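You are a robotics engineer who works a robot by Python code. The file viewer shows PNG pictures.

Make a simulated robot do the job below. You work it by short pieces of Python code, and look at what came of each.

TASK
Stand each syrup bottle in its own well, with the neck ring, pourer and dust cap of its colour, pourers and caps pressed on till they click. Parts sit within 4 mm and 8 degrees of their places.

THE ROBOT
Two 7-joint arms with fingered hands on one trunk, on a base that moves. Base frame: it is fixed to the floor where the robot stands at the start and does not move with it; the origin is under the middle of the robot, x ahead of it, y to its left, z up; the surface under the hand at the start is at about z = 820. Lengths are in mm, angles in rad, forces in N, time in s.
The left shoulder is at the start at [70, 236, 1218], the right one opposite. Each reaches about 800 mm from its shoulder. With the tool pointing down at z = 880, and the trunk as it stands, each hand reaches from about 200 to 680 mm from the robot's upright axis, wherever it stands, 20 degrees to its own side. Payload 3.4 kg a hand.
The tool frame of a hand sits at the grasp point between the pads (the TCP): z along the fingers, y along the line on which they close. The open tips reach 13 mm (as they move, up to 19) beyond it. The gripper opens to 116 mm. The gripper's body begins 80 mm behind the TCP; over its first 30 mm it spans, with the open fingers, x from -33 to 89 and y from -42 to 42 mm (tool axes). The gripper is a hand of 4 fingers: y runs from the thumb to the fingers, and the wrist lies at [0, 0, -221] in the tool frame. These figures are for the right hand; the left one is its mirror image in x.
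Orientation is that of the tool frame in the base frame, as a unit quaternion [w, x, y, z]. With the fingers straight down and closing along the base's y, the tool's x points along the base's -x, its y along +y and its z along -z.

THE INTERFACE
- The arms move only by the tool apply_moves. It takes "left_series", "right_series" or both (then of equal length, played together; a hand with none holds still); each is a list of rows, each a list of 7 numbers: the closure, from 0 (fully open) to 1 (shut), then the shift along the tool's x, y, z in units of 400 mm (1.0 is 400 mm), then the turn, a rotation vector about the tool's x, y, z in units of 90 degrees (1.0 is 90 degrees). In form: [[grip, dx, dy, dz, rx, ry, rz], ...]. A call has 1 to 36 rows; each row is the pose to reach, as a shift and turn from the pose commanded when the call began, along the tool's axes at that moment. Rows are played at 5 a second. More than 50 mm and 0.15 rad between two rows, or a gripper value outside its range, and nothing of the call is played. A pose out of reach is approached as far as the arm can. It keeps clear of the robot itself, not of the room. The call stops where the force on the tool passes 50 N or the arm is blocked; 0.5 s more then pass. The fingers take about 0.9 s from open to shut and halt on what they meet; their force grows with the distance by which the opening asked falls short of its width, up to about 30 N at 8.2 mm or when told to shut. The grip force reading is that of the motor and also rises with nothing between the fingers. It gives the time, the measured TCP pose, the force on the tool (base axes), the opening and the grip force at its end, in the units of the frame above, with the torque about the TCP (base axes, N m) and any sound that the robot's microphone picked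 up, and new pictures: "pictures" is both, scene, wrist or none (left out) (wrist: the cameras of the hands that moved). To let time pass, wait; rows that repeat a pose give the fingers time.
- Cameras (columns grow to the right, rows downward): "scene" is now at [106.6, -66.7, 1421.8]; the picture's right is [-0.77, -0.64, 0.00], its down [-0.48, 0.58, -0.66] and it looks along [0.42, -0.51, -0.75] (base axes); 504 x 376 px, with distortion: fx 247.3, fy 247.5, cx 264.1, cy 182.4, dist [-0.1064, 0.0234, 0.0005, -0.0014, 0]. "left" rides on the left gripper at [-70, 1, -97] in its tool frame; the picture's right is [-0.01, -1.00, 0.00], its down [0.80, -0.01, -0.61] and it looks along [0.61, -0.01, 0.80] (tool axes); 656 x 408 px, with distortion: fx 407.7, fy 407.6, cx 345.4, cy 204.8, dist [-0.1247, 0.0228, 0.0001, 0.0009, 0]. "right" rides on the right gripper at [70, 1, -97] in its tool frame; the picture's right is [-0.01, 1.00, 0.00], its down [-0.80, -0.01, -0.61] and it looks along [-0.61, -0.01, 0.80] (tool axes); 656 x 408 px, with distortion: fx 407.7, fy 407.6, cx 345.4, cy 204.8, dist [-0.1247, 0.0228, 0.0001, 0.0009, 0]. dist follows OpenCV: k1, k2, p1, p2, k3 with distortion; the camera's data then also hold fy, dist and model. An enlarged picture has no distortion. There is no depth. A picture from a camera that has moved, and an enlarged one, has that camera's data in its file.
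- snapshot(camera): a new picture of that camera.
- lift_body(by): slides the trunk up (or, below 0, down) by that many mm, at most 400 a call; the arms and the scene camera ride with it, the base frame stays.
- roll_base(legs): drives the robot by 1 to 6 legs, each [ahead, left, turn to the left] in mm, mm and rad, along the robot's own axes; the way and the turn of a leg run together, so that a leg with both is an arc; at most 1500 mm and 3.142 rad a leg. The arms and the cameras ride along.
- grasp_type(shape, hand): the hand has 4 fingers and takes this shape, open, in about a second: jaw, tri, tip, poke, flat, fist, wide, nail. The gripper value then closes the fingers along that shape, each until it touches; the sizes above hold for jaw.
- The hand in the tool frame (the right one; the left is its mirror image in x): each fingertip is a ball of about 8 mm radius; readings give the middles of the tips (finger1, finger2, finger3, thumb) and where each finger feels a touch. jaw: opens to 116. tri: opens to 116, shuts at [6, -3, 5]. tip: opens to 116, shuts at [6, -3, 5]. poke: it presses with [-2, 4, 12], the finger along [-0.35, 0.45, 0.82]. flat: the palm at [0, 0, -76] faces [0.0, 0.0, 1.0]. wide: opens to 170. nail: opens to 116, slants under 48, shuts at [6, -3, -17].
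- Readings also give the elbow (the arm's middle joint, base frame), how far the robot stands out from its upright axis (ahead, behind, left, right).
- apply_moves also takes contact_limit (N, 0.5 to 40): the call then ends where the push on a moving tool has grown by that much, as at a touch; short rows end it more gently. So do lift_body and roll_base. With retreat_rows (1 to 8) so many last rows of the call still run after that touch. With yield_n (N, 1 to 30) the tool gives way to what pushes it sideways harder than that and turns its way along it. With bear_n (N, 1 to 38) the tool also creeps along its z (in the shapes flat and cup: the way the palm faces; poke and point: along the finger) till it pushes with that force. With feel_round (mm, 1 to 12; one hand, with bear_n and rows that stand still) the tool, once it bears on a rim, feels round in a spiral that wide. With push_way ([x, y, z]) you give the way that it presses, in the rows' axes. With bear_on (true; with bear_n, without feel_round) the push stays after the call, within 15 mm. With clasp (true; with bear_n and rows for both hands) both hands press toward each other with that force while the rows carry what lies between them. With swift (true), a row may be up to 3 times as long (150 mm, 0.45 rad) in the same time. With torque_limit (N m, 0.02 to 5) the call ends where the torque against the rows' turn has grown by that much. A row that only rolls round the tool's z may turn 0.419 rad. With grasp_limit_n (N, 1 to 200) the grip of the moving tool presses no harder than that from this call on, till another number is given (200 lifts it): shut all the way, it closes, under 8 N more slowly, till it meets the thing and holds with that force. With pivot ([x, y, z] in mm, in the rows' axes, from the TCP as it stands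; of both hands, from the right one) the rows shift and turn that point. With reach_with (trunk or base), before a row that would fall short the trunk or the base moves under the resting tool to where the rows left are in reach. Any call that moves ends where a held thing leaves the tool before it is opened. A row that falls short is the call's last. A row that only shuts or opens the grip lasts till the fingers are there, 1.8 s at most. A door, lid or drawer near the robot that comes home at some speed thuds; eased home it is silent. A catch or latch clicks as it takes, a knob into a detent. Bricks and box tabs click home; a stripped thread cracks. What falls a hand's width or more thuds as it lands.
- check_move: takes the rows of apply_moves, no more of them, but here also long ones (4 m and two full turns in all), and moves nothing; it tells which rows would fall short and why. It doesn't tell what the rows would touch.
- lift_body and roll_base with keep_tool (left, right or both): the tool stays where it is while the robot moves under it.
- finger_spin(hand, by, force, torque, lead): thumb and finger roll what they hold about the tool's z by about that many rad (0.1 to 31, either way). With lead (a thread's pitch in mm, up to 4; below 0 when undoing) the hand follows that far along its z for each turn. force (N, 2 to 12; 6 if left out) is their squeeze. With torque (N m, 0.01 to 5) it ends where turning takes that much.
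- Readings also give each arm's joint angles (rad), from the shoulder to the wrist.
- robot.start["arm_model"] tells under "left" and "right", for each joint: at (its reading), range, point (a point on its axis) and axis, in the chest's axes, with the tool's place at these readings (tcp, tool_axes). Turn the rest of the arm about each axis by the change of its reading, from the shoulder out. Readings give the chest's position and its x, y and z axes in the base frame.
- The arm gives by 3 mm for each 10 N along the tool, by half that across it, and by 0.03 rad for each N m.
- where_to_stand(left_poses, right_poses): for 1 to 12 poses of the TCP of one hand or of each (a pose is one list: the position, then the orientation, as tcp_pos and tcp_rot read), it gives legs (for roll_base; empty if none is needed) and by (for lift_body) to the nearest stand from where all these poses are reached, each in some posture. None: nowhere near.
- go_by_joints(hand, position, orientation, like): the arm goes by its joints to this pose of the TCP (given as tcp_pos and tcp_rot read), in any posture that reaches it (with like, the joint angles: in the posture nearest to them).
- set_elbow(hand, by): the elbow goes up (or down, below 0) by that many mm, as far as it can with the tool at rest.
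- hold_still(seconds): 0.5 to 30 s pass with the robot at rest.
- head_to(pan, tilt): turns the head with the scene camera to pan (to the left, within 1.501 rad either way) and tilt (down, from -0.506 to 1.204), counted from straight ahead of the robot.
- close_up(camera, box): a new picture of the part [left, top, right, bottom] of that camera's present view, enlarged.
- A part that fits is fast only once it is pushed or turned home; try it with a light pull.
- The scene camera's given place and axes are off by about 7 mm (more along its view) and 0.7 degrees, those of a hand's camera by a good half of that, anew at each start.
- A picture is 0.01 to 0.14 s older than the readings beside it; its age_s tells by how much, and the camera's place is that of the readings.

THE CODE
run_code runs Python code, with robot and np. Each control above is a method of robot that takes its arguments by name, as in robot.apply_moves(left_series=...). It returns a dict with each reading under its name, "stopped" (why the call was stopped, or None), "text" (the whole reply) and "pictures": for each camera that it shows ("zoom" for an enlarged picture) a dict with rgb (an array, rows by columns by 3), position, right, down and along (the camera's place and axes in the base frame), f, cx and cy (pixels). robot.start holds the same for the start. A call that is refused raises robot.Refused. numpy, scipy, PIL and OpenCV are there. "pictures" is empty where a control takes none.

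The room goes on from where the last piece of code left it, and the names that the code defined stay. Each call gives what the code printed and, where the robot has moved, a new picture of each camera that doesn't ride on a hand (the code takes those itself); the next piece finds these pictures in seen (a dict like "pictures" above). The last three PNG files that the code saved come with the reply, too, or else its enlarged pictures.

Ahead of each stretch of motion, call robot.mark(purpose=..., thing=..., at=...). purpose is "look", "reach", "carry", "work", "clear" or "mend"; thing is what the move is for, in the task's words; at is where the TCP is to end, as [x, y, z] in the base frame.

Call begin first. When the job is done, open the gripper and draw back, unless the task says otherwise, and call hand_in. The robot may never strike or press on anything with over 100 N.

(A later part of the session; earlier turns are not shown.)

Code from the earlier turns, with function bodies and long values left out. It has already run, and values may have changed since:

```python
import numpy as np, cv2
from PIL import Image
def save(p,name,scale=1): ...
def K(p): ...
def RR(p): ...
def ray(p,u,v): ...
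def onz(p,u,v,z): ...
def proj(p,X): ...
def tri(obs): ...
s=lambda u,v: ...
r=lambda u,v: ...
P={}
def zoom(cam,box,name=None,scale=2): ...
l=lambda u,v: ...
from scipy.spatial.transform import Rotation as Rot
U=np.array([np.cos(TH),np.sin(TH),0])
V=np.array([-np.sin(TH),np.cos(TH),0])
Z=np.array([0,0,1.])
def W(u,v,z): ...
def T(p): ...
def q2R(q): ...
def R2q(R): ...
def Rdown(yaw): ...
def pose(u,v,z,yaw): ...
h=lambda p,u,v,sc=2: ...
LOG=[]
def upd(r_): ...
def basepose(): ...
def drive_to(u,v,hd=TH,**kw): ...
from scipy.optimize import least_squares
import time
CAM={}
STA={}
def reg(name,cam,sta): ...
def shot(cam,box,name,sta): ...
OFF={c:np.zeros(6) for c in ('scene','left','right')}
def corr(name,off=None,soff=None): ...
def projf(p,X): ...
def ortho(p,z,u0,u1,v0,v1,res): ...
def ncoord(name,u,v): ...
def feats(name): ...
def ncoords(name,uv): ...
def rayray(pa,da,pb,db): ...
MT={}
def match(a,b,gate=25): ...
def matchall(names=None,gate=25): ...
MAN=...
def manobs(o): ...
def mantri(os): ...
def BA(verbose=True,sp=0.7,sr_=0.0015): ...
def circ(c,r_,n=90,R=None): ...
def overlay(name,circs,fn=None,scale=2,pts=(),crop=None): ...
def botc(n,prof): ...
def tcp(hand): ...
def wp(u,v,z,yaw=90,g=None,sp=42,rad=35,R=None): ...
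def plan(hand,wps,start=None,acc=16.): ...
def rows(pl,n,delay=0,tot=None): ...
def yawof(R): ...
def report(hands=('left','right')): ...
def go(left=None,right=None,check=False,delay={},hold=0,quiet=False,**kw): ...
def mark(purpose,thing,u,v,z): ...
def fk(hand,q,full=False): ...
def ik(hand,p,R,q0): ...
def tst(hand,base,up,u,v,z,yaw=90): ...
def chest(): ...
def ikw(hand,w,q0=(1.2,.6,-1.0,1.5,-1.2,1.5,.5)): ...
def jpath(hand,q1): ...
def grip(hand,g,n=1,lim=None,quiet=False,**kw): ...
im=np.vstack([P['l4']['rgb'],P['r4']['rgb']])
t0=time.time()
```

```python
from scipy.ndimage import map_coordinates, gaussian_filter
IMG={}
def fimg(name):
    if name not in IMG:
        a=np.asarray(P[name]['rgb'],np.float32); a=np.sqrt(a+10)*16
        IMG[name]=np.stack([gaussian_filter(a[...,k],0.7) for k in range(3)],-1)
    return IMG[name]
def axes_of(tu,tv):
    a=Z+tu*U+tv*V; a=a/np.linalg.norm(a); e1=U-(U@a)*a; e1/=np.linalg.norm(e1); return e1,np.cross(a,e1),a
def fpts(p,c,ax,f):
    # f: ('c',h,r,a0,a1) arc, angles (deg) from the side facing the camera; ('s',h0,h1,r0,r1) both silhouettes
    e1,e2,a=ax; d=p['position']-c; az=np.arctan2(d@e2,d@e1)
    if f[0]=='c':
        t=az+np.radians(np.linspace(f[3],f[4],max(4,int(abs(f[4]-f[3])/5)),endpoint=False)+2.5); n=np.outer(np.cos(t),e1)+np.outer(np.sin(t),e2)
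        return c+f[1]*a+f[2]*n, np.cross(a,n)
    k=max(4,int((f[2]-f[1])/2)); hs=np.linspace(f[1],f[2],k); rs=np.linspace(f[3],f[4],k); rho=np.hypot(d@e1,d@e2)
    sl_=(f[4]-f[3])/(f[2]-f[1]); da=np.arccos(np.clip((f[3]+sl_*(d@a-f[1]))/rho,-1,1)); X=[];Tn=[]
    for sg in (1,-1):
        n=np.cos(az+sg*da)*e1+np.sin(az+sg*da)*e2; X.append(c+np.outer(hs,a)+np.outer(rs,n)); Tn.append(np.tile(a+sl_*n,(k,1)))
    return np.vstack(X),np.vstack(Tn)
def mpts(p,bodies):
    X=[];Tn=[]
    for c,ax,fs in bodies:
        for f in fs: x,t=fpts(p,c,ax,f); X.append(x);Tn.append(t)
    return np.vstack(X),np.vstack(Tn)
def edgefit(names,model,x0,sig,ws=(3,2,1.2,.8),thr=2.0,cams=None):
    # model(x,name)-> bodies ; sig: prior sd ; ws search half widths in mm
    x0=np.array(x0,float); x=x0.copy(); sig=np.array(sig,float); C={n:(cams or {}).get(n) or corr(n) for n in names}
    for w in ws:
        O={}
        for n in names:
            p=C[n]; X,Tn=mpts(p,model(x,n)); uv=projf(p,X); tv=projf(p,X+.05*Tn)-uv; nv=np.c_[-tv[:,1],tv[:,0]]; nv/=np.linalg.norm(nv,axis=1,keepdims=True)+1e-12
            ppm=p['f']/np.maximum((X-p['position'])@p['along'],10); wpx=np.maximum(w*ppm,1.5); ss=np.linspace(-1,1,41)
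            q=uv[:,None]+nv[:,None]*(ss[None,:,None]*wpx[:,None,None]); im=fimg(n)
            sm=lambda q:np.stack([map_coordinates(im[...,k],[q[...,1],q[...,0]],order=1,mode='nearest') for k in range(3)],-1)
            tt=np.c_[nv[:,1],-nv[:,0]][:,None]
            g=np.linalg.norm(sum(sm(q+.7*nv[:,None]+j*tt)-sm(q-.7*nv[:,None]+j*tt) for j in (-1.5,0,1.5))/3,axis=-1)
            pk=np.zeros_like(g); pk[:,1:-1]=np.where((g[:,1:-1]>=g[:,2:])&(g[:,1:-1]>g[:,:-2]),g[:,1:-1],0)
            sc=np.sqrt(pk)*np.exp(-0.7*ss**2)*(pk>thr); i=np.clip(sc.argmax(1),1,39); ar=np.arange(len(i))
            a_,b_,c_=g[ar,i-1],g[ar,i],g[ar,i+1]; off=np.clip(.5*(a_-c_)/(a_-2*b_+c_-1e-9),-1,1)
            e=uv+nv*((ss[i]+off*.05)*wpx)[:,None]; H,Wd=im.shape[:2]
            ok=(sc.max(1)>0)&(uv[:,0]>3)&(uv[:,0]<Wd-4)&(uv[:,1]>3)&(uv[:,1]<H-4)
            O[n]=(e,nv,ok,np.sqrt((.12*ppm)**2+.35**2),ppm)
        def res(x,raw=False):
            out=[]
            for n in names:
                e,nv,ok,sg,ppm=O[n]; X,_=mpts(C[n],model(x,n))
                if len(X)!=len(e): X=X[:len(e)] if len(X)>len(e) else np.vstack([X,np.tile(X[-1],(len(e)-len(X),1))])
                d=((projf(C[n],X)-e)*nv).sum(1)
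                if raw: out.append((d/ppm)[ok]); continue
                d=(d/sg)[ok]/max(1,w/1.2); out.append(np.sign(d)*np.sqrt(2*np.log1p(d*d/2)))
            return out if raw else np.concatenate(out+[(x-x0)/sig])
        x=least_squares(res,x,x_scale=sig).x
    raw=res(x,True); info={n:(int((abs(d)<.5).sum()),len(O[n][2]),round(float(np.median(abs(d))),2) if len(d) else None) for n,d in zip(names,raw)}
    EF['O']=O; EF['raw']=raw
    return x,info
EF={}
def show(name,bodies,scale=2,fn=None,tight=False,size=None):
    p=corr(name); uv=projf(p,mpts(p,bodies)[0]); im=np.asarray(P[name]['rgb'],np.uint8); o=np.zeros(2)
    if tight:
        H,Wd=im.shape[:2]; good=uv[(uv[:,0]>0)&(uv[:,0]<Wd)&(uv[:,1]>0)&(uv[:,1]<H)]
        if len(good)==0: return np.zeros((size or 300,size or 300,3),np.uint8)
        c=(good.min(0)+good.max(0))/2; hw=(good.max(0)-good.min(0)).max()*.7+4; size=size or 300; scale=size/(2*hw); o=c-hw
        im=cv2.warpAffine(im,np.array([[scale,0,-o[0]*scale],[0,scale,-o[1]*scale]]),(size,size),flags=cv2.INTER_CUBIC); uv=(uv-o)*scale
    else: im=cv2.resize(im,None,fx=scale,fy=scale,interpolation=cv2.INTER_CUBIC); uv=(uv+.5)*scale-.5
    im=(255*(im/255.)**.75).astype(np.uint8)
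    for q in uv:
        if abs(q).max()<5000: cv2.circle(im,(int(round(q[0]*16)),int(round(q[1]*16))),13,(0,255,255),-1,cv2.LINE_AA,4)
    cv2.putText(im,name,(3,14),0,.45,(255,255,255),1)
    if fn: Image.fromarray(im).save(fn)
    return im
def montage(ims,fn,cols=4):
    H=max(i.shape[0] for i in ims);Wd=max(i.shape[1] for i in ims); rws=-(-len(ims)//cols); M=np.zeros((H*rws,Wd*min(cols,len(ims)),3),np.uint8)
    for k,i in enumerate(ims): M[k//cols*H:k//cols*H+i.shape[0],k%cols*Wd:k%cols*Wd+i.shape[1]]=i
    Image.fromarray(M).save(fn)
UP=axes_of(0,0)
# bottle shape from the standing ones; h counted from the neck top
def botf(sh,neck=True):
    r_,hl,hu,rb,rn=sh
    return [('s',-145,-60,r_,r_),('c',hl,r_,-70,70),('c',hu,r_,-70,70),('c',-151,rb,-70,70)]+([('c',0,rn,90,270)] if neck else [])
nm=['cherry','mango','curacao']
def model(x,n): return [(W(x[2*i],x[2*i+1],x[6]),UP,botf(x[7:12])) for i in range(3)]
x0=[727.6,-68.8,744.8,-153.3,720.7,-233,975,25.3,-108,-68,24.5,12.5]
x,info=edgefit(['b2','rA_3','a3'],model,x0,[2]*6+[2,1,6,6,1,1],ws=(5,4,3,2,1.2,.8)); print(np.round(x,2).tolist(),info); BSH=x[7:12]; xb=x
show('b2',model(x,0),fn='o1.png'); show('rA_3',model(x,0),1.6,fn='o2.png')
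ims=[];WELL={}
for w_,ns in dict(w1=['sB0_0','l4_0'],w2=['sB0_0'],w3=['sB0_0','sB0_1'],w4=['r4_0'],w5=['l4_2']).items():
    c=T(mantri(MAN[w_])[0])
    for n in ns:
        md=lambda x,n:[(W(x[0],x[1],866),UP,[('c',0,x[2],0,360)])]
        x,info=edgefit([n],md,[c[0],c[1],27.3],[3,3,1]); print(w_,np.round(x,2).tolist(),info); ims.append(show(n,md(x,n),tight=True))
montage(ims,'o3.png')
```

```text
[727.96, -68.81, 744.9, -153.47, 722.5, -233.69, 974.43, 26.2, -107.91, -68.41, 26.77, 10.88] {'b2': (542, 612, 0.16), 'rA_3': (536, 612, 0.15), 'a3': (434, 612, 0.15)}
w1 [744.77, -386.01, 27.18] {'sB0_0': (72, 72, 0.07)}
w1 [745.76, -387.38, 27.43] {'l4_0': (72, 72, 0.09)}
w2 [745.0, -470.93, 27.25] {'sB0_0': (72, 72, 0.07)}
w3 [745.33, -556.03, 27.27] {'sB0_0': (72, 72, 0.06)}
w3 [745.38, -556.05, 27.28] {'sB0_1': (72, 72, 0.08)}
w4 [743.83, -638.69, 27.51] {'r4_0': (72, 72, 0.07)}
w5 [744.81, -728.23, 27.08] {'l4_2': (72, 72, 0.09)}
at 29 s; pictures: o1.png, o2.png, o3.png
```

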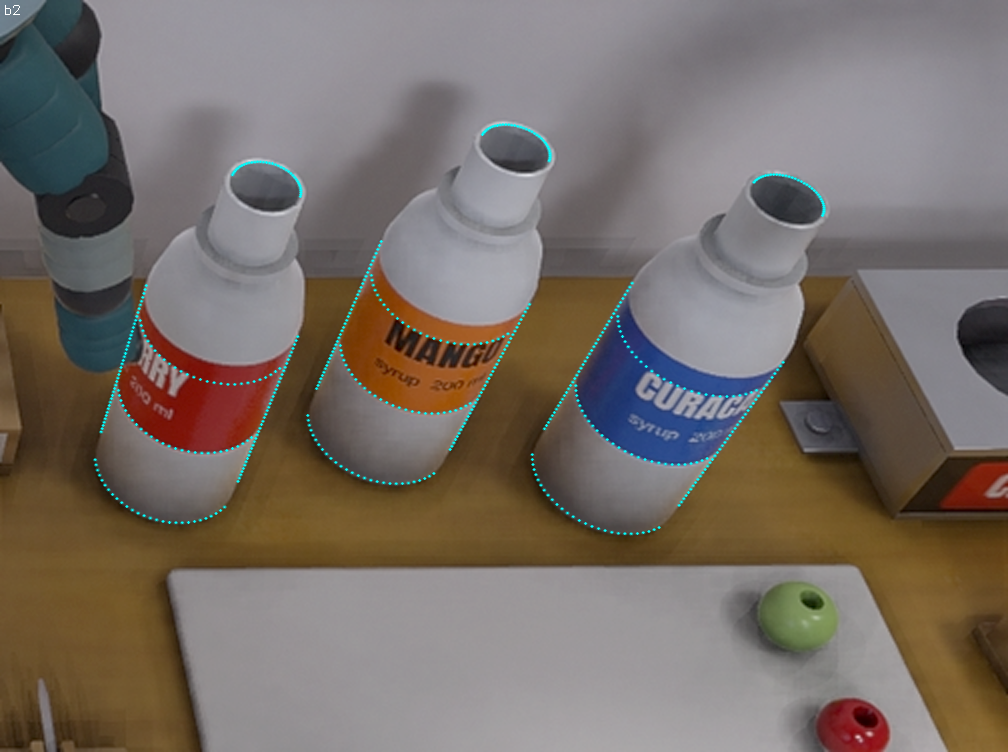

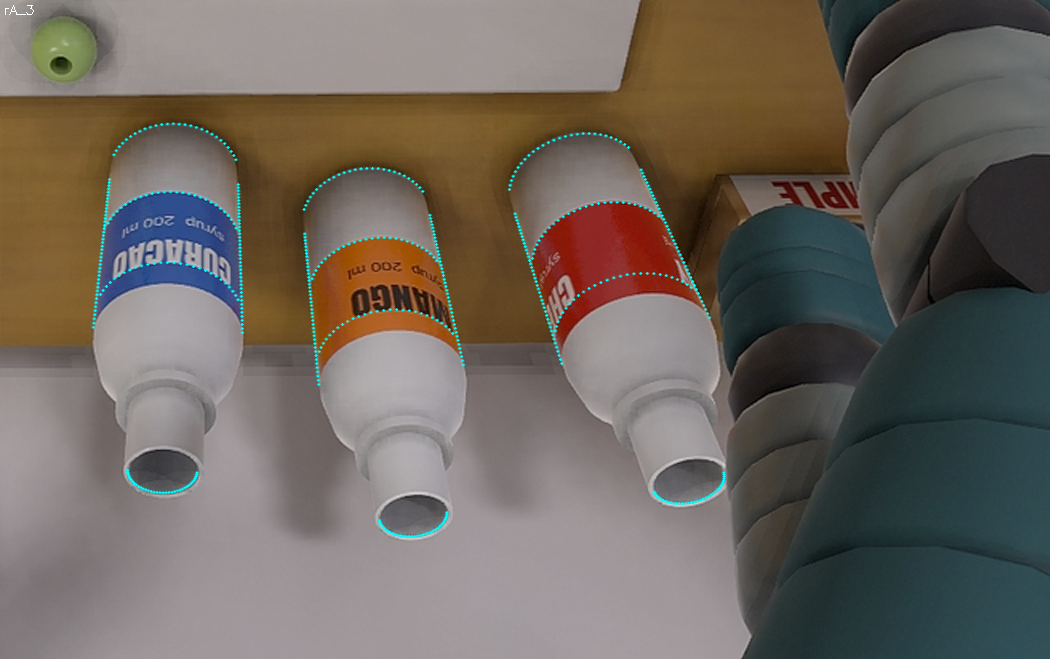

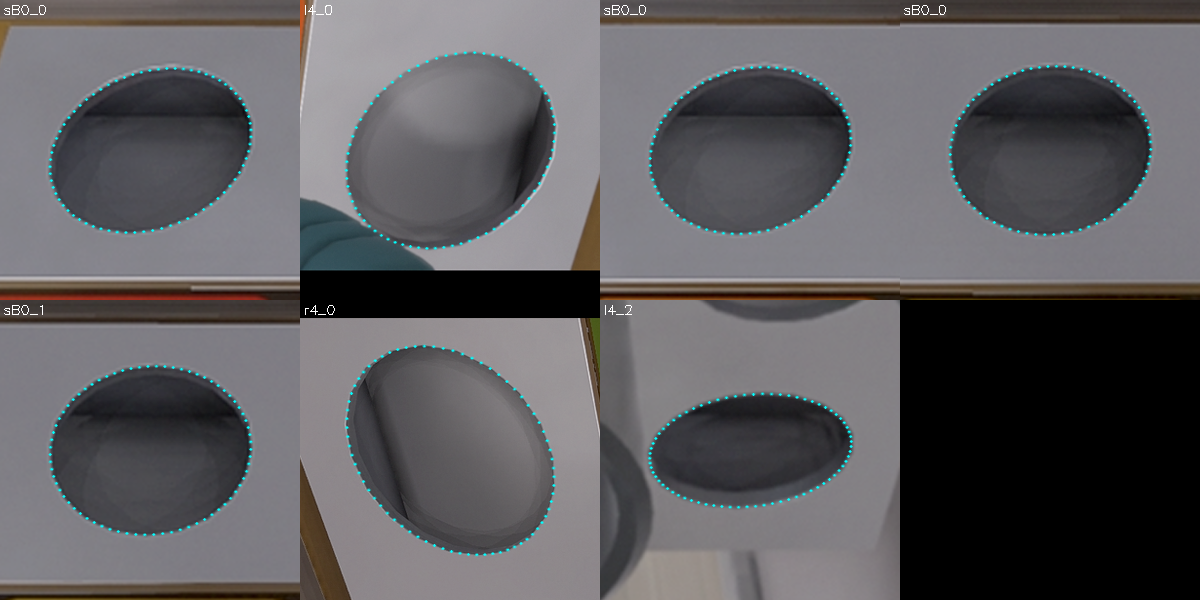

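```python
def botf(sh,neck=True):
    r_,hl,hu,rb,rn=sh
    return [('s',-145,-60,r_,r_),('c',hl,r_,-70,70),('c',hu,r_,-70,70),('c',-151,rb,-70,70),('s',-20,-2,12.5,12.5)]+([('c',0,rn,90,270)] if neck else [])
x0=list(xb[:7])+[26.1,-108,-58,26,11]
x,info=edgefit(['b2','rA_3','a3'],model,x0,[2]*6+[2,1,6,6,1,1],ws=(3,2,1.2,.8)); print(np.round(x,2).tolist(),info); BSH=x[7:12]
shot('scene',[85,160,195,250],'sB0_5','sB0'); shot('left',[200,0,500,190],'l4_3','l4'); shot('right',[200,0,500,190],'r4_3','r4')
def heldmodel(x,n):
    ax=axes_of(x[3],x[4]); c=W(*x[:3])+56*ax[2]; r_,hl,hu,rb,rn=BSH
    if CAM[n]=='scene': fs=[('s',-145,-85,r_,r_),('c',hl,r_,-70,70),('c',-151,rb,-70,70)]
    else: fs=[('s',-145,-85,r_,r_),('c',hl,r_,-70,70),('c',hu,r_,-35,35),('c',-151,rb,-70,70),('s',-18,-2,12.5,12.5),('c',0,rn,-90,90)]
    return [(c,ax,fs)]
def heldfit(hand,names,x0=None):
    p,R=tcp(hand); t=T(p)
    x,info=edgefit(names,heldmodel,[t[0],t[1],t[2],0,0] if x0 is None else x0,[2,2,2,.03,.03],ws=(4,3,2,1.2,.8))
    bot=T(W(*x[:3])-96*axes_of(x[3],x[4])[2])
    print(hand,names,'grip-level offset',x[:3]-t,'tilt deg',np.degrees(x[3:]),'bottom',bot,'bottom-tcp',bot-t,info); return x,bot
xl,_=heldfit('left',['l4_2','l4_3']); xl,_=heldfit('left',['l4_2','l4_3','sB0_5'])
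xr,_=heldfit('right',['r4_2','r4_3']); xr,_=heldfit('right',['r4_2','r4_3','sB0_1'])
montage([show(n,heldmodel(xl,n),tight=True,size=400) for n in ['l4_2','l4_3','sB0_5']]+[show(n,heldmodel(xr,n),tight=True,size=400) for n in ['r4_2','r4_3','sB0_1']],'o1.png',3)
```

```text
[727.92, -68.75, 744.9, -153.42, 722.57, -233.66, 974.46, 26.21, -107.93, -58.19, 26.8, 10.87] {'b2': (610, 666, 0.17), 'rA_3': (614, 666, 0.14), 'a3': (467, 666, 0.15)}
left ['l4_2', 'l4_3'] grip-level offset [ 0.8 -2.6 -0.2] tilt deg [-0.3  0.7] bottom [ 642.3 -344.3  955.3] bottom-tcp [  1.3  -3.7 -96.2] {'l4_2': (47, 182, 0.1), 'l4_3': (119, 182, 0.1)}
left ['l4_2', 'l4_3', 'sB0_5'] grip-level offset [ 0.9 -2.3  0.9] tilt deg [-0.2  0.7] bottom [ 642.3 -344.   956.4] bottom-tcp [  1.3  -3.5 -95.1] {'l4_2': (52, 182, 0.06), 'l4_3': (114, 182, 0.06), 'sB0_5': (30, 116, 0.49)}
right ['r4_2', 'r4_3'] grip-level offset [-1.8  2.2  0.6] tilt deg [-0.6  0.2] bottom [ 621.9 -641.   952. ] bottom-tcp [ -0.8   1.8 -95.4] {'r4_2': (50, 182, 0.05), 'r4_3': (110, 182, 0.08)}
right ['r4_2', 'r4_3', 'sB0_1'] grip-level offset [-1.1 -1.1  4. ] tilt deg [-0.5 -1.4] bottom [ 622.4 -641.6  955.4] bottom-tcp [ -0.3   1.2 -92. ] {'r4_2': (49, 182, 0.17), 'r4_3': (72, 182, 0.21), 'sB0_1': (66, 116, 0.28)}
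at 29 s; pictures: o1.png
```

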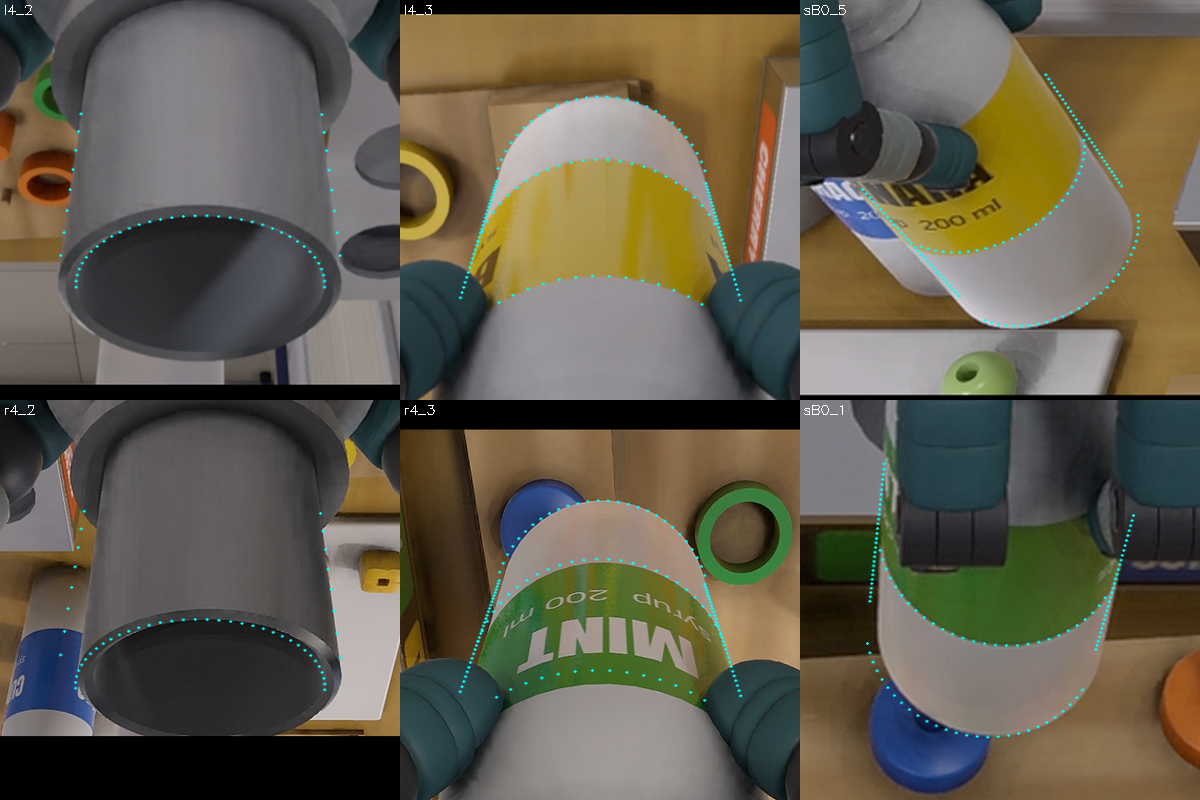

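```python
for nme,hd in (('r4','right'),('l4','left')):
    p,R=tcp(hd); print(hd,R.T@(P[nme]['position']-p),np.round(R.T@RR(P[nme]),4).tolist())
def zoomat(cam,X,halfmm,name,sta):
    base=P[sta] if sta in P else shot(cam,None,sta,sta)
    p=corr(sta); c=projf(p,np.array([X]))[0]; H,Wd=p['rgb'].shape[:2]
    hh=max(halfmm*p['f']/((X-p['position'])@p['along']),H/12.); hw=hh*Wd/H
    hh=min(hh,H/2);hw=min(hw,Wd/2); c=np.array([np.clip(c[0],hw,Wd-hw),np.clip(c[1],hh,H-hh)])
    return shot(cam,[c[0]-hw,c[1]-hh,c[0]+hw,c[1]+hh],name,sta)
zoomat('scene',W(620,-430,860),40,'sB0_6','sB0'); zoomat('right',W(520,-590,840),45,'r4_4','r4')
cv=lambda n,sc:cv2.resize(np.asarray(P[n]['rgb'],np.uint8),None,fx=sc,fy=sc,interpolation=cv2.INTER_CUBIC)
Image.fromarray(cv('sB0_6',2)).save('o1.png'); Image.fromarray(cv('r4_1',1.6)).save('o2.png'); Image.fromarray(cv('rA_0',1.6)).save('o3.png')
for n,(u,v) in dict(G=(150,594),R=(279,510),O=(524,492),B=(601,233),Y=(696,200)).items(): print(n,T(onz(corr('sB0_3'),u/2,v/2,852)))
print(T(mantri([('sB0_3',279,510,2),('r4',704,151,1.5)])[0]),T(mantri([('sB0_3',601,233,2),('a2',958,166,2)])[0]),T(mantri([('sB0_3',150,594,2),('a2',822,457,2)])[0]))
```

```text
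right [ 71.7   1.4 -95.8] [[-0.0089, -0.7948, -0.6068], [1.0, -0.0065, -0.0063], [0.001, -0.6068, 0.7948]]
left [-70.5   0.  -97.2] [[-0.0082, 0.7952, 0.6062], [-0.9999, -0.007, -0.0043], [0.0008, -0.6062, 0.7954]]
G [ 506.2 -558.9  852. ]
R [ 526.5 -592.6  852. ]
O [ 530.8 -659.4  852. ]
B [ 602.3 -687.1  852. ]
Y [ 612.3 -716.7  852. ]
[ 527.  -592.2  851.5] [ 604.2 -687.6  847.6] [ 507.  -558.6  847.6]
at 29 s; pictures: o1.png, o2.png, o3.png
```

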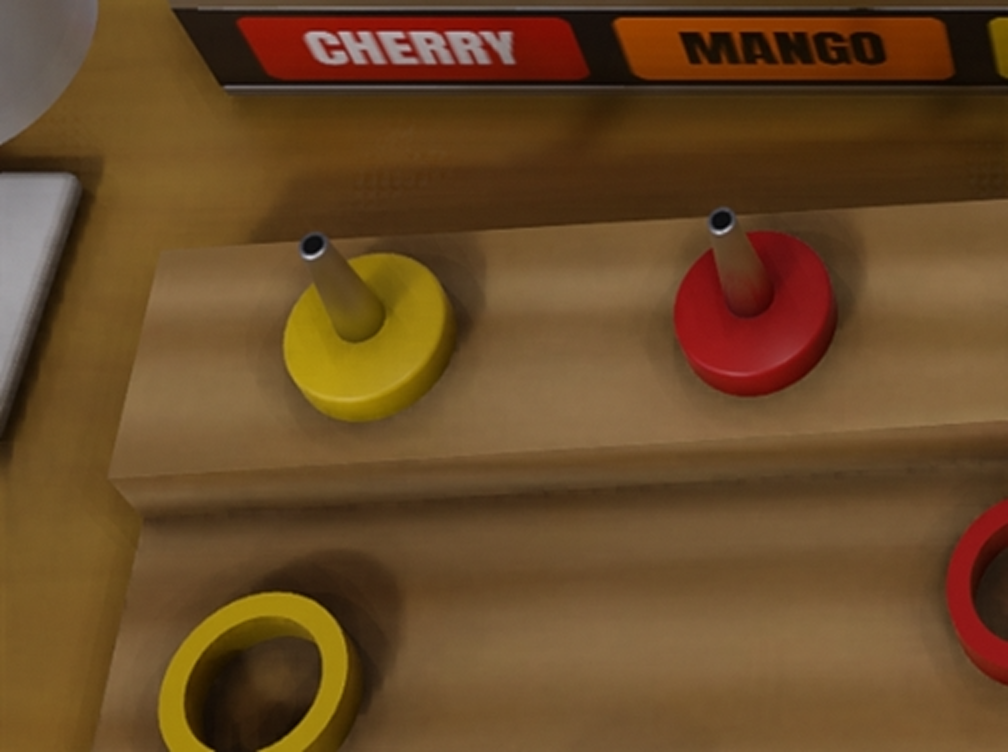

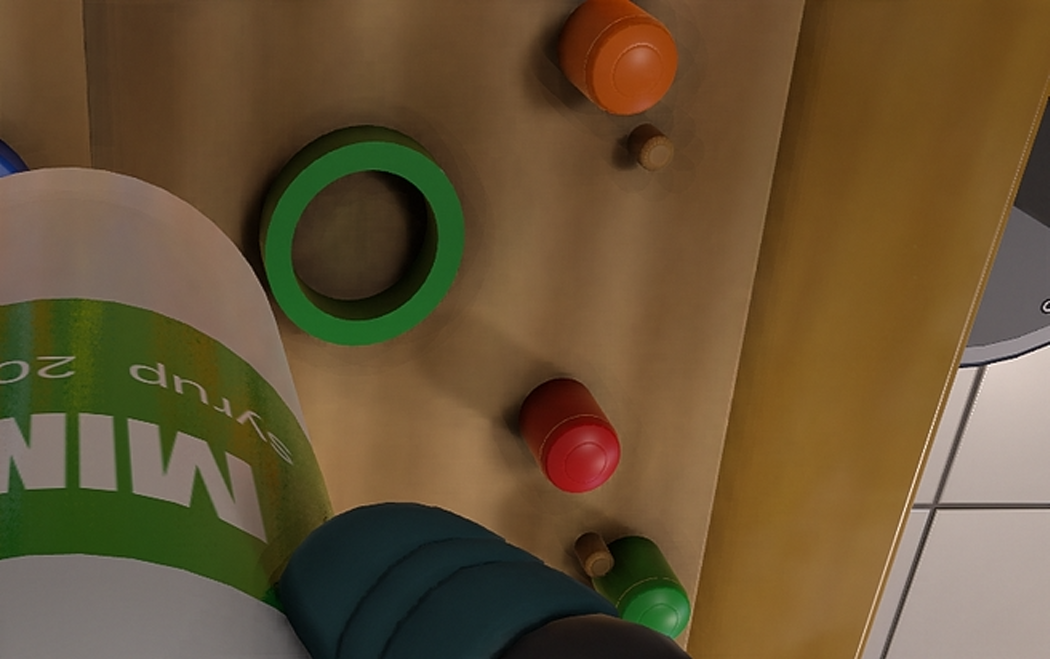

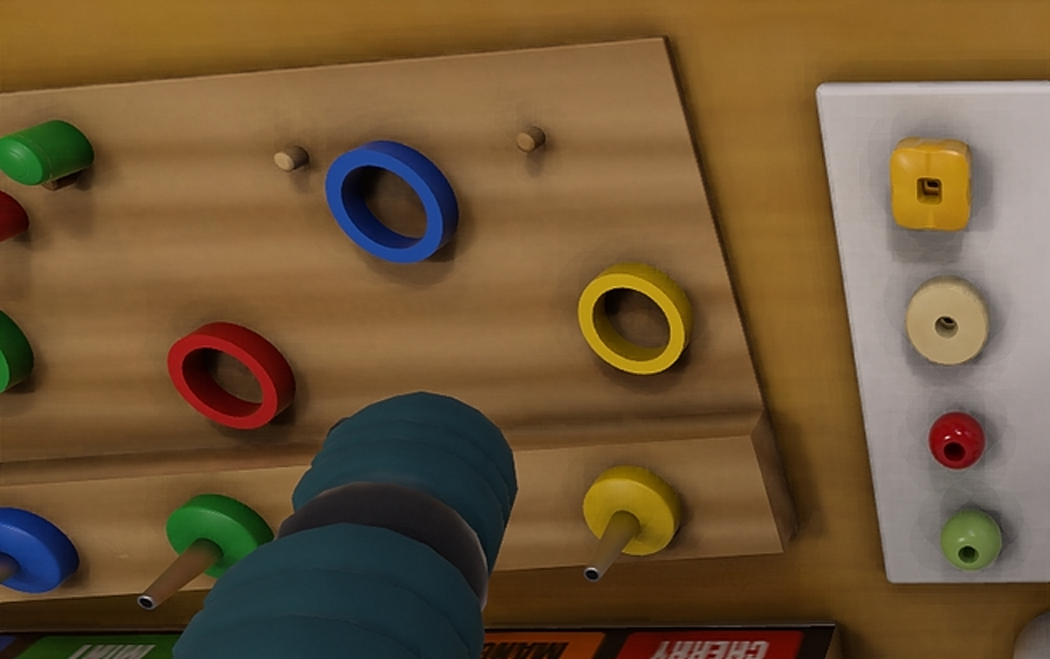

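```python
for nme in ['l0','lA','l1','l2','l3','l4','r0','rA','r1','r2','r3','r4']:
    hd='left' if nme[0]=='l' else 'right'; seen_=set()
    for r_ in [robot.start]+LOG:
        p=np.array(r_[hd+'_tcp_pos']);R=q2R(r_[hd+'_tcp_rot']); d=R.T@(P[nme]['position']-p)
        if np.linalg.norm(abs(d)-[70,1,97])<5:
            print(nme,r_['t'],d,np.round(1000*Rot.from_matrix(R.T@RR(P[nme])).as_rotvec(),1))
for i in range(3):
    a=robot.snapshot(camera='right'); print(a['pictures']['right']['position'],a['pictures']['right']['along'].tolist(),a.get('right_tcp_pos'),list(a.keys()))
for n in ['sA1','s1','s2','sB0']: print(n,T(P[n]['position']),np.round(T(P[n]['along']),4).tolist(),np.round(T(P[n]['right']),4).tolist())
```

```text
l0 0.0 [-71.    1.2 -97.1] [ -507.2   515.3 -1520. ]
lA 2.4 [-69.7  -0.6 -96.7] [ -506.3   515.  -1516.4]
lA 4.0 [-69.7  -0.1 -96.4] [ -508.2   514.1 -1516.9]
l1 8.1 [-69.7  -1.5 -99. ] [ -507.8   512.3 -1517. ]
l2 9.6 [-70.2  -2.4 -98.7] [ -509.3   512.6 -1519.8]
l2 11.4 [-70.1  -2.3 -98.4] [ -509.3   512.6 -1519.8]
l3 14.2 [-68.7  -1.1 -96.5] [ -507.8   515.7 -1518.9]
l3 17.2 [-68.1  -0.9 -96.3] [ -508.3   514.8 -1516.3]
l3 19.9 [-67.8  -1.2 -96.4] [ -508.9   512.7 -1517.1]
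l3 21.8 [-67.9  -0.9 -96.4] [ -508.3   514.8 -1516.3]
l3 24.0 [-67.8  -1.  -96.3] [ -508.9   512.7 -1517.1]
l4 28.9 [-70.5   0.  -97.2] [ -508.9   511.9 -1518.1]
r0 0.0 [ 69.3  -0.1 -96.4] [-506.8 -514.1 1516.6]
rA 2.4 [ 71.3  -0.7 -97.1] [-509.5 -512.6 1517.2]
rA 4.0 [ 68.5  -1.  -97.2] [-507.5 -511.6 1517.4]
rA 8.1 [ 68.7  -1.1 -97.2] [-507.5 -511.6 1517.4]
rA 9.6 [ 68.6  -1.2 -97.1] [-507.5 -511.6 1517.4]
rA 11.4 [ 68.7  -1.1 -97.2] [-507.5 -511.6 1517.4]
rA 14.2 [ 69.5  -1.8 -96.6] [-507.5 -511.6 1517.4]
r1 17.2 [ 72.2   1.1 -96.7] [-508.5 -513.  1517.5]
r2 19.9 [ 71.2   1.3 -98.2] [-508.9 -513.  1519.8]
r2 21.8 [ 71.1   1.4 -98.3] [-508.9 -513.  1519.8]
r3 24.0 [ 71.1  -0.4 -95.6] [-510.1 -510.9 1516.1]
r4 28.9 [ 71.7   1.4 -95.8] [-508.  -514.1 1518.1]
[ 148.1 -935.2 1143.3] [0.325, 0.5108, -0.7959] None ['stopped', 'text', 'taken', 'pictures']
[ 148.1 -935.2 1143.3] [0.325, 0.5108, -0.7959] None ['stopped', 'text', 'taken', 'pictures']
[ 148.1 -935.2 1143.3] [0.325, 0.5108, -0.7959] None ['stopped', 'text', 'taken', 'pictures']
sA1 [ 305.2  129.5 1421.2] [0.6575, -0.0027, -0.7534] [-0.0058, -1.0, -0.0014]
s1 [ 305.4  130.2 1421.2] [0.6575, -0.0029, -0.7534] [-0.0056, -1.0, -0.001]
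s2 [ 305.4  130.2 1421.2] [0.6575, -0.003, -0.7535] [-0.0056, -1.0, -0.001]
sB0 [ 376.9 -601.  1420.1] [0.6572, 0.0002, -0.7537] [0.0013, -1.0, 0.0009]
at 29 s; pictures: none, as the robot has not moved
```

```python
G={}   # name -> dict(x,m,s)
def par(n,x,s,m=None): G[n]=dict(x=np.array(x,float),m=np.array(x if m is None else m,float),s=np.array(s,float))
MOUNT={'right':(np.array([70.,1,-97]),Rot.from_rotvec([-.5082,-.5128,1.5176]).as_matrix()),'left':(np.array([-70.,1,-97]),Rot.from_rotvec([-.5082,.5136,-1.5176]).as_matrix())}
par('cam_scene',OFF['scene'],[4,4,7,.012,.012,.012],[0]*6)
for c in ('left','right'): par('cam_'+c,OFF[c],[2.5,2.5,4,.006,.006,.006],[0]*6)
NOM={}
def nom(name):
    if name not in NOM:
        u_,_,vt=np.linalg.svd(RR(P[name])); NOM[name]=(np.array(P[name]['position'],float),u_@vt)
    return NOM[name]
def rv(w):
    t=np.sqrt(w@w); k=np.array([[0,-w[2],w[1]],[w[2],0,-w[0]],[-w[1],w[0],0]])
    return np.eye(3)+k if t<1e-7 else np.eye(3)+np.sin(t)/t*k+(1-np.cos(t))/t/t*k@k
SSIG=[.5]*3+[.001]*3
def stakey(name):
    k='st_'+STA[name]
    if k not in G: par(k,[0]*6,SSIG)
    return k
def frame(name):
    p,R=nom(name); d=G[stakey(name)]['x']; return p+d[:3],rv(d[3:])@R
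def corr(name,*a):
    p,R=frame(name); o=G['cam_'+CAM[name]]['x']; q=dict(P[name]); q['position']=p+R@o[:3]; q['right'],q['down'],q['along']=(R@rv(o[3:])).T; return q
def tool(name):
    p,R=frame(name); mp,mR=MOUNT[CAM[name]]; Rt=R@mR.T; return p-Rt@mp,Rt
# shapes
par('sh_well',[866,27.3],[3,1])
par('sh_ring',[837.5,18,14,10],[3,1,1,2])       # top z, ro, ri, height
par('sh_pour',[862,16,8,34,5,2.7],[4,1,2,4,1,1]) # flange top z, r, height, spout length, r foot, r tip
par('sh_cap',[827.5,7.2,17,6,21],[3,1,2,1,2])    # bottom z, r, barrel height, top r, top h
par('sh_bot',[974.5,26.1,-108,-58.2,26.3,10.9,12.4],[2,1,2,2,1,1,1])
def f_ring(s,n): return [('c',0,s[1],0,360),('c',0,s[2],0,360),('c',-s[3],s[1],-70,70)]
def f_pour(s,n): return [('c',-.5,s[1],105,155),('c',-.5,s[1],205,255),('c',-s[2],s[1],-75,75),('c',0,s[4],-75,75),('c',s[3],s[5]-.8,0,360)]
def f_cap(s,n): return [('c',0,s[1],-75,75),('s',2,s[2]-2,s[1],s[1]),('c',s[4],s[3],120,240)]
def f_bot(s,n): return [('s',-145,-60,s[1],s[1]),('c',s[2],s[1],-70,70),('c',s[3],s[1],-70,70),('c',-151,s[4],-70,70),('s',-20,-2,s[6],s[6]),('c',0,s[5],90,270)]
def f_held(s,n):
    if CAM[n]=='scene': return [('s',-145,-95,s[1],s[1]),('c',s[2],s[1],-70,70),('c',-151,s[4],-70,70)]
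    return [('s',-145,-90,s[1],s[1]),('c',s[2],s[1],-70,70),('c',s[3],s[1],-35,35),('c',-151,s[4],-70,70),('s',-18,-2,s[6],s[6]),('c',0,s[5],-90,90)]
def f_well(s,n): return [('c',0,s[1],0,360)]
OBJ={}
def addobj(name,sh,fn,u,v,s=3): par(name,[u,v],[s*10,s*10]); OBJ[name]=dict(sh=sh,fn=fn,kind='flat')
def addheld(name,sh,fn,x,s): par(name,x,s); OBJ[name]=dict(sh=sh,fn=fn,kind='held')
def body(o,n,via=None,fn=None):
    d=OBJ[o]; x=G[o]['x']; s=G[d['sh']]['x']; fs=(fn or d['fn'])(s,n)
    if d['kind']=='flat': return (W(x[0],x[1],s[0]),UP,fs)
    if d['kind']=='free': return (W(*x[:3]),axes_of(x[3],x[4]),fs)
    p,R=tool(via or n); a=R@np.array([-x[3],-x[4],-1]); a/=np.linalg.norm(a)   # x,y at tool z=4; x[2]= tool z of the reference plane
    c=p+R@np.array([x[0]+x[3]*(x[2]-4),x[1]+x[4]*(x[2]-4),x[2]]); return (c,axes_of(a@U/a[2],a@V/a[2]),fs)
BL={}
def findedges(n,bd,w,thr=2.0,shift=None):
    p=corr(n); X,Tn=mpts(p,[bd]); uv=projf(p,X); tv=projf(p,X+.05*Tn)-uv; nv=np.c_[-tv[:,1],tv[:,0]]; nv/=np.linalg.norm(nv,axis=1,keepdims=True)+1e-12
    ppm=p['f']/np.maximum((X-p['position'])@p['along'],10); im=fimg(n); H,Wd=im.shape[:2]
    sm=lambda q:np.stack([map_coordinates(im[...,k],[q[...,1],q[...,0]],order=1,mode='nearest') for k in range(3)],-1)
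    if shift:
        ss=np.linspace(-1.5,1.5,121)*shift*np.median(ppm); q=uv[:,None]+nv[:,None]*ss[None,:,None]
        g=np.linalg.norm(sm(q+.7*nv[:,None])-sm(q-.7*nv[:,None]),axis=-1); g=np.sqrt(g); g/=np.maximum(g.max(1,keepdims=True),2.5)
        dd=np.linspace(-1,1,41)*shift*np.median(ppm); D=np.stack(np.meshgrid(dd,dd),-1).reshape(-1,2); idx=np.clip(np.round((D@nv.T-ss[0])/(ss[1]-ss[0])).astype(int),0,120)
        sc=g[np.arange(len(uv))[None],idx].mean(1)-.03*(D**2).sum(1)/dd[-1]**2; uv=uv+D[sc.argmax()]
    wpx=np.maximum(w*ppm,1.5); ss=np.linspace(-1,1,41); q=uv[:,None]+nv[:,None]*(ss[None,:,None]*wpx[:,None,None]); tt=np.c_[nv[:,1],-nv[:,0]][:,None]
    g=np.linalg.norm(sum(sm(q+.7*nv[:,None]+j*tt)-sm(q-.7*nv[:,None]+j*tt) for j in (-1.5,0,1.5))/3,axis=-1)
    pk=np.zeros_like(g); pk[:,1:-1]=np.where((g[:,1:-1]>=g[:,2:])&(g[:,1:-1]>g[:,:-2]),g[:,1:-1],0)
    sc=np.sqrt(pk)*np.exp(-0.7*ss**2)*(pk>thr); i=np.clip(sc.argmax(1),1,39); ar=np.arange(len(i))
    a_,b_,c_=g[ar,i-1],g[ar,i],g[ar,i+1]; off=np.clip(.5*(a_-c_)/(a_-2*b_+c_-1e-9),-1,1)
    e=uv+nv*((ss[i]+off*.05)*wpx)[:,None]
    ok=(sc.max(1)>0)&(uv[:,0]>3)&(uv[:,0]<Wd-4)&(uv[:,1]>3)&(uv[:,1]<H-4)
    return e,nv,ok,np.sqrt((.12*ppm)**2+.3**2),ppm
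_fp=fpts
def fpts(p,c,ax,f):
    if f[0]=='c': return _fp(p,c,ax,f)
    e1,e2,a=ax; d=p['position']-c; az=np.arctan2(d@e2,d@e1); k=12; hs=np.linspace(f[1],f[2],k); rs=np.linspace(f[3],f[4],k); rho=np.hypot(d@e1,d@e2)
    sl_=(f[4]-f[3])/(f[2]-f[1]); da=np.arccos(np.clip((f[3]+sl_*(d@a-f[1]))/rho,-1,1)); X=[];Tn=[]
    for sg in (1,-1):
        n=np.cos(az+sg*da)*e1+np.sin(az+sg*da)*e2; X.append(c+np.outer(hs,a)+np.outer(rs,n)); Tn.append(np.tile(a+sl_*n,(k,1)))
    return np.vstack(X),np.vstack(Tn)
def obs(o,n,via=None,fn=None,w=1.2,shift=3):
    BL[(o,n)]=dict(o=o,n=n,via=via,fn=fn,E=findedges(n,body(o,n,via,fn),w,shift=shift))
def bres(b):
    e,nv,ok,sg,ppm=b['E']; p=corr(b['n']); X,_=mpts(p,[body(b['o'],b['n'],b['via'],b['fn'])]); return (((projf(p,X)-e)*nv).sum(1)/sg)[ok]
def bkeys(b): return list(dict.fromkeys(['cam_'+CAM[b['n']],stakey(b['n']),b['o'],OBJ[b['o']]['sh']]+([stakey(b['via'])] if b['via'] else [])))
PAIR={}
def mkpairs():
    PAIR.clear(); D={}
    for (a,b_),v in MT.items():
        if v is not None: D.setdefault((STA[a],STA[b_]),[]).append((a,b_,v))
    for k,v in D.items():
        PAIR[k]=dict(a=v[0][0],b=v[0][1],na=np.vstack([x[2][0] for x in v]),nb=np.vstack([x[2][1] for x in v]),fa=np.concatenate([np.full(len(x[2][0]),P[x[0]]['f']) for x in v]),fb=np.concatenate([np.full(len(x[2][0]),P[x[1]]['f']) for x in v]))
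def pres(b):
    d,X,ta,tb=rayray(corr(b['a']),b['na'],corr(b['b']),b['nb']); return d/np.sqrt((0.5*ta/b['fa'])**2+(0.5*tb/b['fb'])**2+0.3**2)
EXTRA={}
def solve(blocks=None,free=None,it=3,k=1.5,pairs=True,cov=False):
    bl=[(lambda b=b:bres(b),bkeys(b),12) for b in (BL.values() if blocks is None else blocks)]
    if pairs and blocks is None:
        bl+=[(lambda b=b:pres(b),list(dict.fromkeys(['cam_'+CAM[b['a']],'cam_'+CAM[b['b']],stakey(b['a']),stakey(b['b'])])),12) for b in PAIR.values() if len(b['na'])>=6]
    if blocks is None: bl+=[(f,ks,99) for f,ks in EXTRA.values()]
    keys=[k_ for k_ in dict.fromkeys(k_ for f,ks,_ in bl for k_ in ks) if free is None or k_ in free]; ix={};N=0
    for k_ in keys: ix[k_]=np.arange(N,N+len(G[k_]['x'])); N+=len(G[k_]['x'])
    for _ in range(it):
        Js=[]
        for f,ks,ne in bl:
            ks=[k_ for k_ in ks if k_ in ix]
            if not ks: continue
            r0=f()
            if len(r0)==0: continue
            J=[]
            for k_ in ks:
                g=G[k_]
                for j in range(len(g['x'])):
                    h_=1e-3*min(g['s'][j],3); g['x'][j]+=h_; J.append((f()-r0)/h_*g['s'][j]); g['x'][j]-=h_
            Js.append((r0,np.array(J).T,np.concatenate([ix[k_] for k_ in ks]),min(1,ne/len(r0))))
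        z0=np.concatenate([(G[k_]['x']-G[k_]['m'])/G[k_]['s'] for k_ in keys]); dz=np.zeros(N)
        for kk in (4*k,2*k,k,k,k,k):
            H=np.eye(N);g_=z0.copy()
            for r0,J,ii,sc in Js:
                r1=r0+J@dz[ii]; w=sc/(1+(r1/kk)**2); H[np.ix_(ii,ii)]+=J.T@(J*w[:,None]); g_[ii]+=J.T@(w*r0)
            dz=-np.linalg.solve(H,g_)
        for k_ in keys: G[k_]['x']+=dz[ix[k_]]*G[k_]['s']
    C=np.linalg.inv(H)
    for k_ in keys: G[k_]['sd']=np.sqrt(np.diag(C)[ix[k_]])*G[k_]['s']
def refresh(w=.8,shift=None,blocks=None):
    for b in (BL.values() if blocks is None else blocks): b['E']=findedges(b['n'],body(b['o'],b['n'],b['via'],b['fn']),w,shift=shift)
def qual(b): r_=bres(b); return '%s/%s %d%%'%(b['o'],b['n'],100*(abs(r_)<2).sum()/len(b['E'][2]))
def view(bs,fn,cols=6,size=200): montage([show(b['n'],[body(b['o'],b['n'],b['via'],b['fn'])],tight=True,size=size) for b in bs],fn,cols)
def pr(*ks):
    for k_ in ks:
        g=G[k_]; m_=np.array([1,1,1,1e3,1e3,1e3]) if k_[:3] in('cam','st_') else 1
        print(k_,np.round(g['x']*m_,2).tolist(),'+-',np.round(g.get('sd',g['s'])*m_,2).tolist())
for i,v in enumerate([-386,-471,-556,-641,-726]): addobj('w%d'%(i+1),'sh_well',f_well,745,v)
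for c,(u,v) in dict(Y=(564.1,-383.3),B=(524.2,-454.9),R=(584.3,-537.6),G=(570.8,-627.5),O=(553,-702.3)).items(): addobj('ring'+c,'sh_ring',f_ring,u,v)
for c,(u,v) in dict(Y=(629.6,-395.4),R=(634.9,-475.4),G=(640,-555.4),B=(645,-635.3),O=(650,-715.2)).items(): addobj('pour'+c,'sh_pour',f_pour,u,v)
for c,(u,v) in dict(G=(507,-558.7),R=(527.5,-592.4),O=(532,-659.6),B=(604,-687.5),Y=(614,-717.2)).items(): addobj('cap'+c,'sh_cap',f_cap,u,v)
for c,(u,v) in dict(cherry=(727.9,-68.8),mango=(744.9,-153.4),curacao=(722.5,-233.7)).items(): addobj(c,'sh_bot',f_bot,u,v)
addheld('hban','sh_bot',f_held,[0,.3,-55,0,0],[.4,.5,3,.03,.03]); addheld('hmint','sh_bot',f_held,[0,.6,-57,0,0],[.4,.5,3,.03,.03])
L=dict(w1='sB0_0 l4_0 rA_2 z2',w2='sB0_0 z2',w3='sB0_0 sB0_1 z2',w4='r4_0 z2',w5='l4_2 z2',
 ringY='sB0_2 l4_1 rA_0 a2 sA1_2',ringB='sB0_2 rA_0 a2 sA1_2',ringR='sB0_3 rA_0 a2',ringG='sB0_3 r4_1',ringO='sB0_3',
 pourY='sB0_6 rA_0 a2',pourR='sB0_6 a2',pourG='sB0_3 a2 rA_0',pourB='a2',pourO='sB0_3',capR='sB0_3 r4_1',capO='sB0_3 r4_1',capG='sB0_3 rA_0 a2',capB='sB0_3 a2',capY='sB0_3',
 cherry='b2 rA_3 a3 sB0_4',mango='b2 rA_3 a3',curacao='b2 rA_3')
for o,ns in L.items():
    for n in ns.split(): obs(o,n,w=1.5)
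for n in ('l4_2','l4_3'): obs('hban',n,w=3,shift=None)
for n in ('r4_2','r4_3'): obs('hmint',n,w=3,shift=None)
obs('hban','sB0_5',via='l4',w=1.5,shift=4); obs('hmint','sB0_1',via='r4',w=1.5,shift=4)
mkpairs(); t0=time.time()
solve(it=1,k=3); refresh(1.5); solve(it=1); refresh(1); solve(it=1); refresh(.7); solve(it=1); print(time.time()-t0)
pr(*[k for k in G if k[:3] in('cam','sh_','st_')],'hban','hmint'); print([qual(b) for b in BL.values()])
bs=list(BL.values()); view(bs[:30],'o1.png'); view(bs[30:],'o2.png')
```

```text
9.152246713638306
cam_scene [0.72, -0.86, 7.44, -5.04, 19.76, -2.74] +- [0.51, 0.81, 0.9, 0.8, 0.76, 0.78]
cam_left [0.91, -2.16, -4.06, 0.46, 6.05, 6.16] +- [0.43, 0.7, 0.84, 1.2, 1.3, 1.21]
cam_right [0.94, -2.95, -0.98, -3.36, -0.1, -5.54] +- [0.35, 0.67, 0.82, 0.93, 0.92, 0.9]
sh_well [866.47, 27.21] +- [0.97, 0.03]
sh_ring [838.38, 18.0, 13.1, 11.65] +- [0.97, 0.03, 0.03, 0.11]
sh_pour [861.11, 14.74, 8.0, 35.14, 4.98, 2.47] +- [0.98, 0.09, 0.25, 0.15, 0.09, 0.03]
sh_cap [826.45, 7.41, 17.0, 6.81, 22.21] +- [0.98, 0.03, 2.0, 0.08, 0.18]
sh_bot [975.64, 26.07, -107.22, -57.79, 26.13, 10.99, 12.44] +- [0.97, 0.04, 0.14, 0.12, 0.08, 0.06, 0.04]
st_sB0 [0.18, 0.01, 0.48, 0.09, -0.18, 0.77] +- [0.41, 0.41, 0.38, 0.65, 0.65, 0.59]
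st_l4 [-0.91, -0.48, -0.3, -0.27, 0.51, -0.39] +- [0.39, 0.37, 0.41, 0.93, 0.91, 0.95]
st_rA [0.42, 0.19, 0.41, -0.07, -0.06, 0.44] +- [0.37, 0.35, 0.32, 0.75, 0.77, 0.71]
st_s0 [0.13, 0.08, -0.19, -0.6, -0.1, -0.03] +- [0.39, 0.36, 0.37, 0.59, 0.6, 0.56]
st_r4 [0.66, 0.47, -0.45, 0.12, -0.63, 0.16] +- [0.39, 0.39, 0.34, 0.83, 0.8, 0.78]
st_sA1 [-0.1, -0.19, -0.0, 0.15, -0.35, -0.64] +- [0.41, 0.4, 0.37, 0.64, 0.63, 0.61]
st_r0 [-0.52, 0.12, -0.46, 0.68, 0.72, -0.16] +- [0.39, 0.38, 0.37, 0.76, 0.78, 0.8]
st_sA0 [0.02, 0.0, -0.16, 0.51, -0.14, -0.16] +- [0.45, 0.46, 0.47, 0.71, 0.81, 0.78]
st_lA [-0.05, -0.44, 0.31, -0.48, 0.1, 0.31] +- [0.44, 0.44, 0.42, 0.9, 0.94, 0.96]
st_s1 [-0.1, 0.01, -0.06, -0.09, 0.33, -0.12] +- [0.44, 0.44, 0.45, 0.74, 0.73, 0.9]
st_s2 [-0.06, -0.0, -0.08, -0.12, 0.26, 0.11] +- [0.44, 0.44, 0.44, 0.73, 0.72, 0.88]
st_r1 [0.37, 0.44, 0.26, 0.57, -0.45, -0.11] +- [0.41, 0.44, 0.45, 0.93, 0.91, 0.96]
st_r3 [-0.02, -0.23, 0.18, -0.17, -0.16, -0.22] +- [0.39, 0.45, 0.46, 0.95, 0.89, 0.99]
hban [0.52, 0.46, -55.25, 0.01, -0.0] +- [0.32, 0.36, 1.03, 0.0, 0.0]
hmint [-0.61, 0.57, -57.21, 0.01, -0.01] +- [0.3, 0.31, 1.0, 0.0, 0.0]
['w1/sB0_0 100%', 'w1/l4_0 90%', 'w1/rA_2 100%', 'w1/z2 90%', 'w2/sB0_0 100%', 'w2/z2 100%', 'w3/sB0_0 100%', 'w3/sB0_1 100%', 'w3/z2 100%', 'w4/r4_0 86%', 'w4/z2 100%', 'w5/l4_2 100%', 'w5/z2 98%', 'ringY/sB0_2 95%', 'ringY/l4_1 97%', 'ringY/rA_0 100%', 'ringY/a2 100%', 'ringY/sA1_2 99%', 'ringB/sB0_2 97%', 'ringB/rA_0 98%', 'ringB/a2 99%', 'ringB/sA1_2 98%', 'ringR/sB0_3 98%', 'ringR/rA_0 98%', 'ringR/a2 98%', 'ringG/sB0_3 100%', 'ringG/r4_1 98%', 'ringO/sB0_3 98%', 'pourY/sB0_6 73%', 'pourY/rA_0 81%', 'pourY/a2 79%', 'pourR/sB0_6 80%', 'pourR/a2 77%', 'pourG/sB0_3 86%', 'pourG/a2 81%', 'pourG/rA_0 74%', 'pourB/a2 46%', 'pourO/sB0_3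 82%', 'capR/sB0_3 88%', 'capR/r4_1 92%', 'capO/sB0_3 97%', 'capO/r4_1 70%', 'capG/sB0_3 96%', 'capG/rA_0 79%', 'capG/a2 61%', 'capB/sB0_3 100%', 'capB/a2 87%', 'capY/sB0_3 100%', 'cherry/b2 96%', 'cherry/rA_3 98%', 'cherry/a3 97%', 'cherry/sB0_4 92%', 'mango/b2 98%', 'mango/rA_3 99%', 'mango/a3 72%', 'curacao/b2 95%', 'curacao/rA_3 100%', 'hban/l4_2 30%', 'hban/l4_3 52%', 'hmint/r4_2 36%', 'hmint/r4_3 58%', 'hban/sB0_5 100%', 'hmint/sB0_1 96%']
at 29 s; pictures: o1.png, o2.png
```

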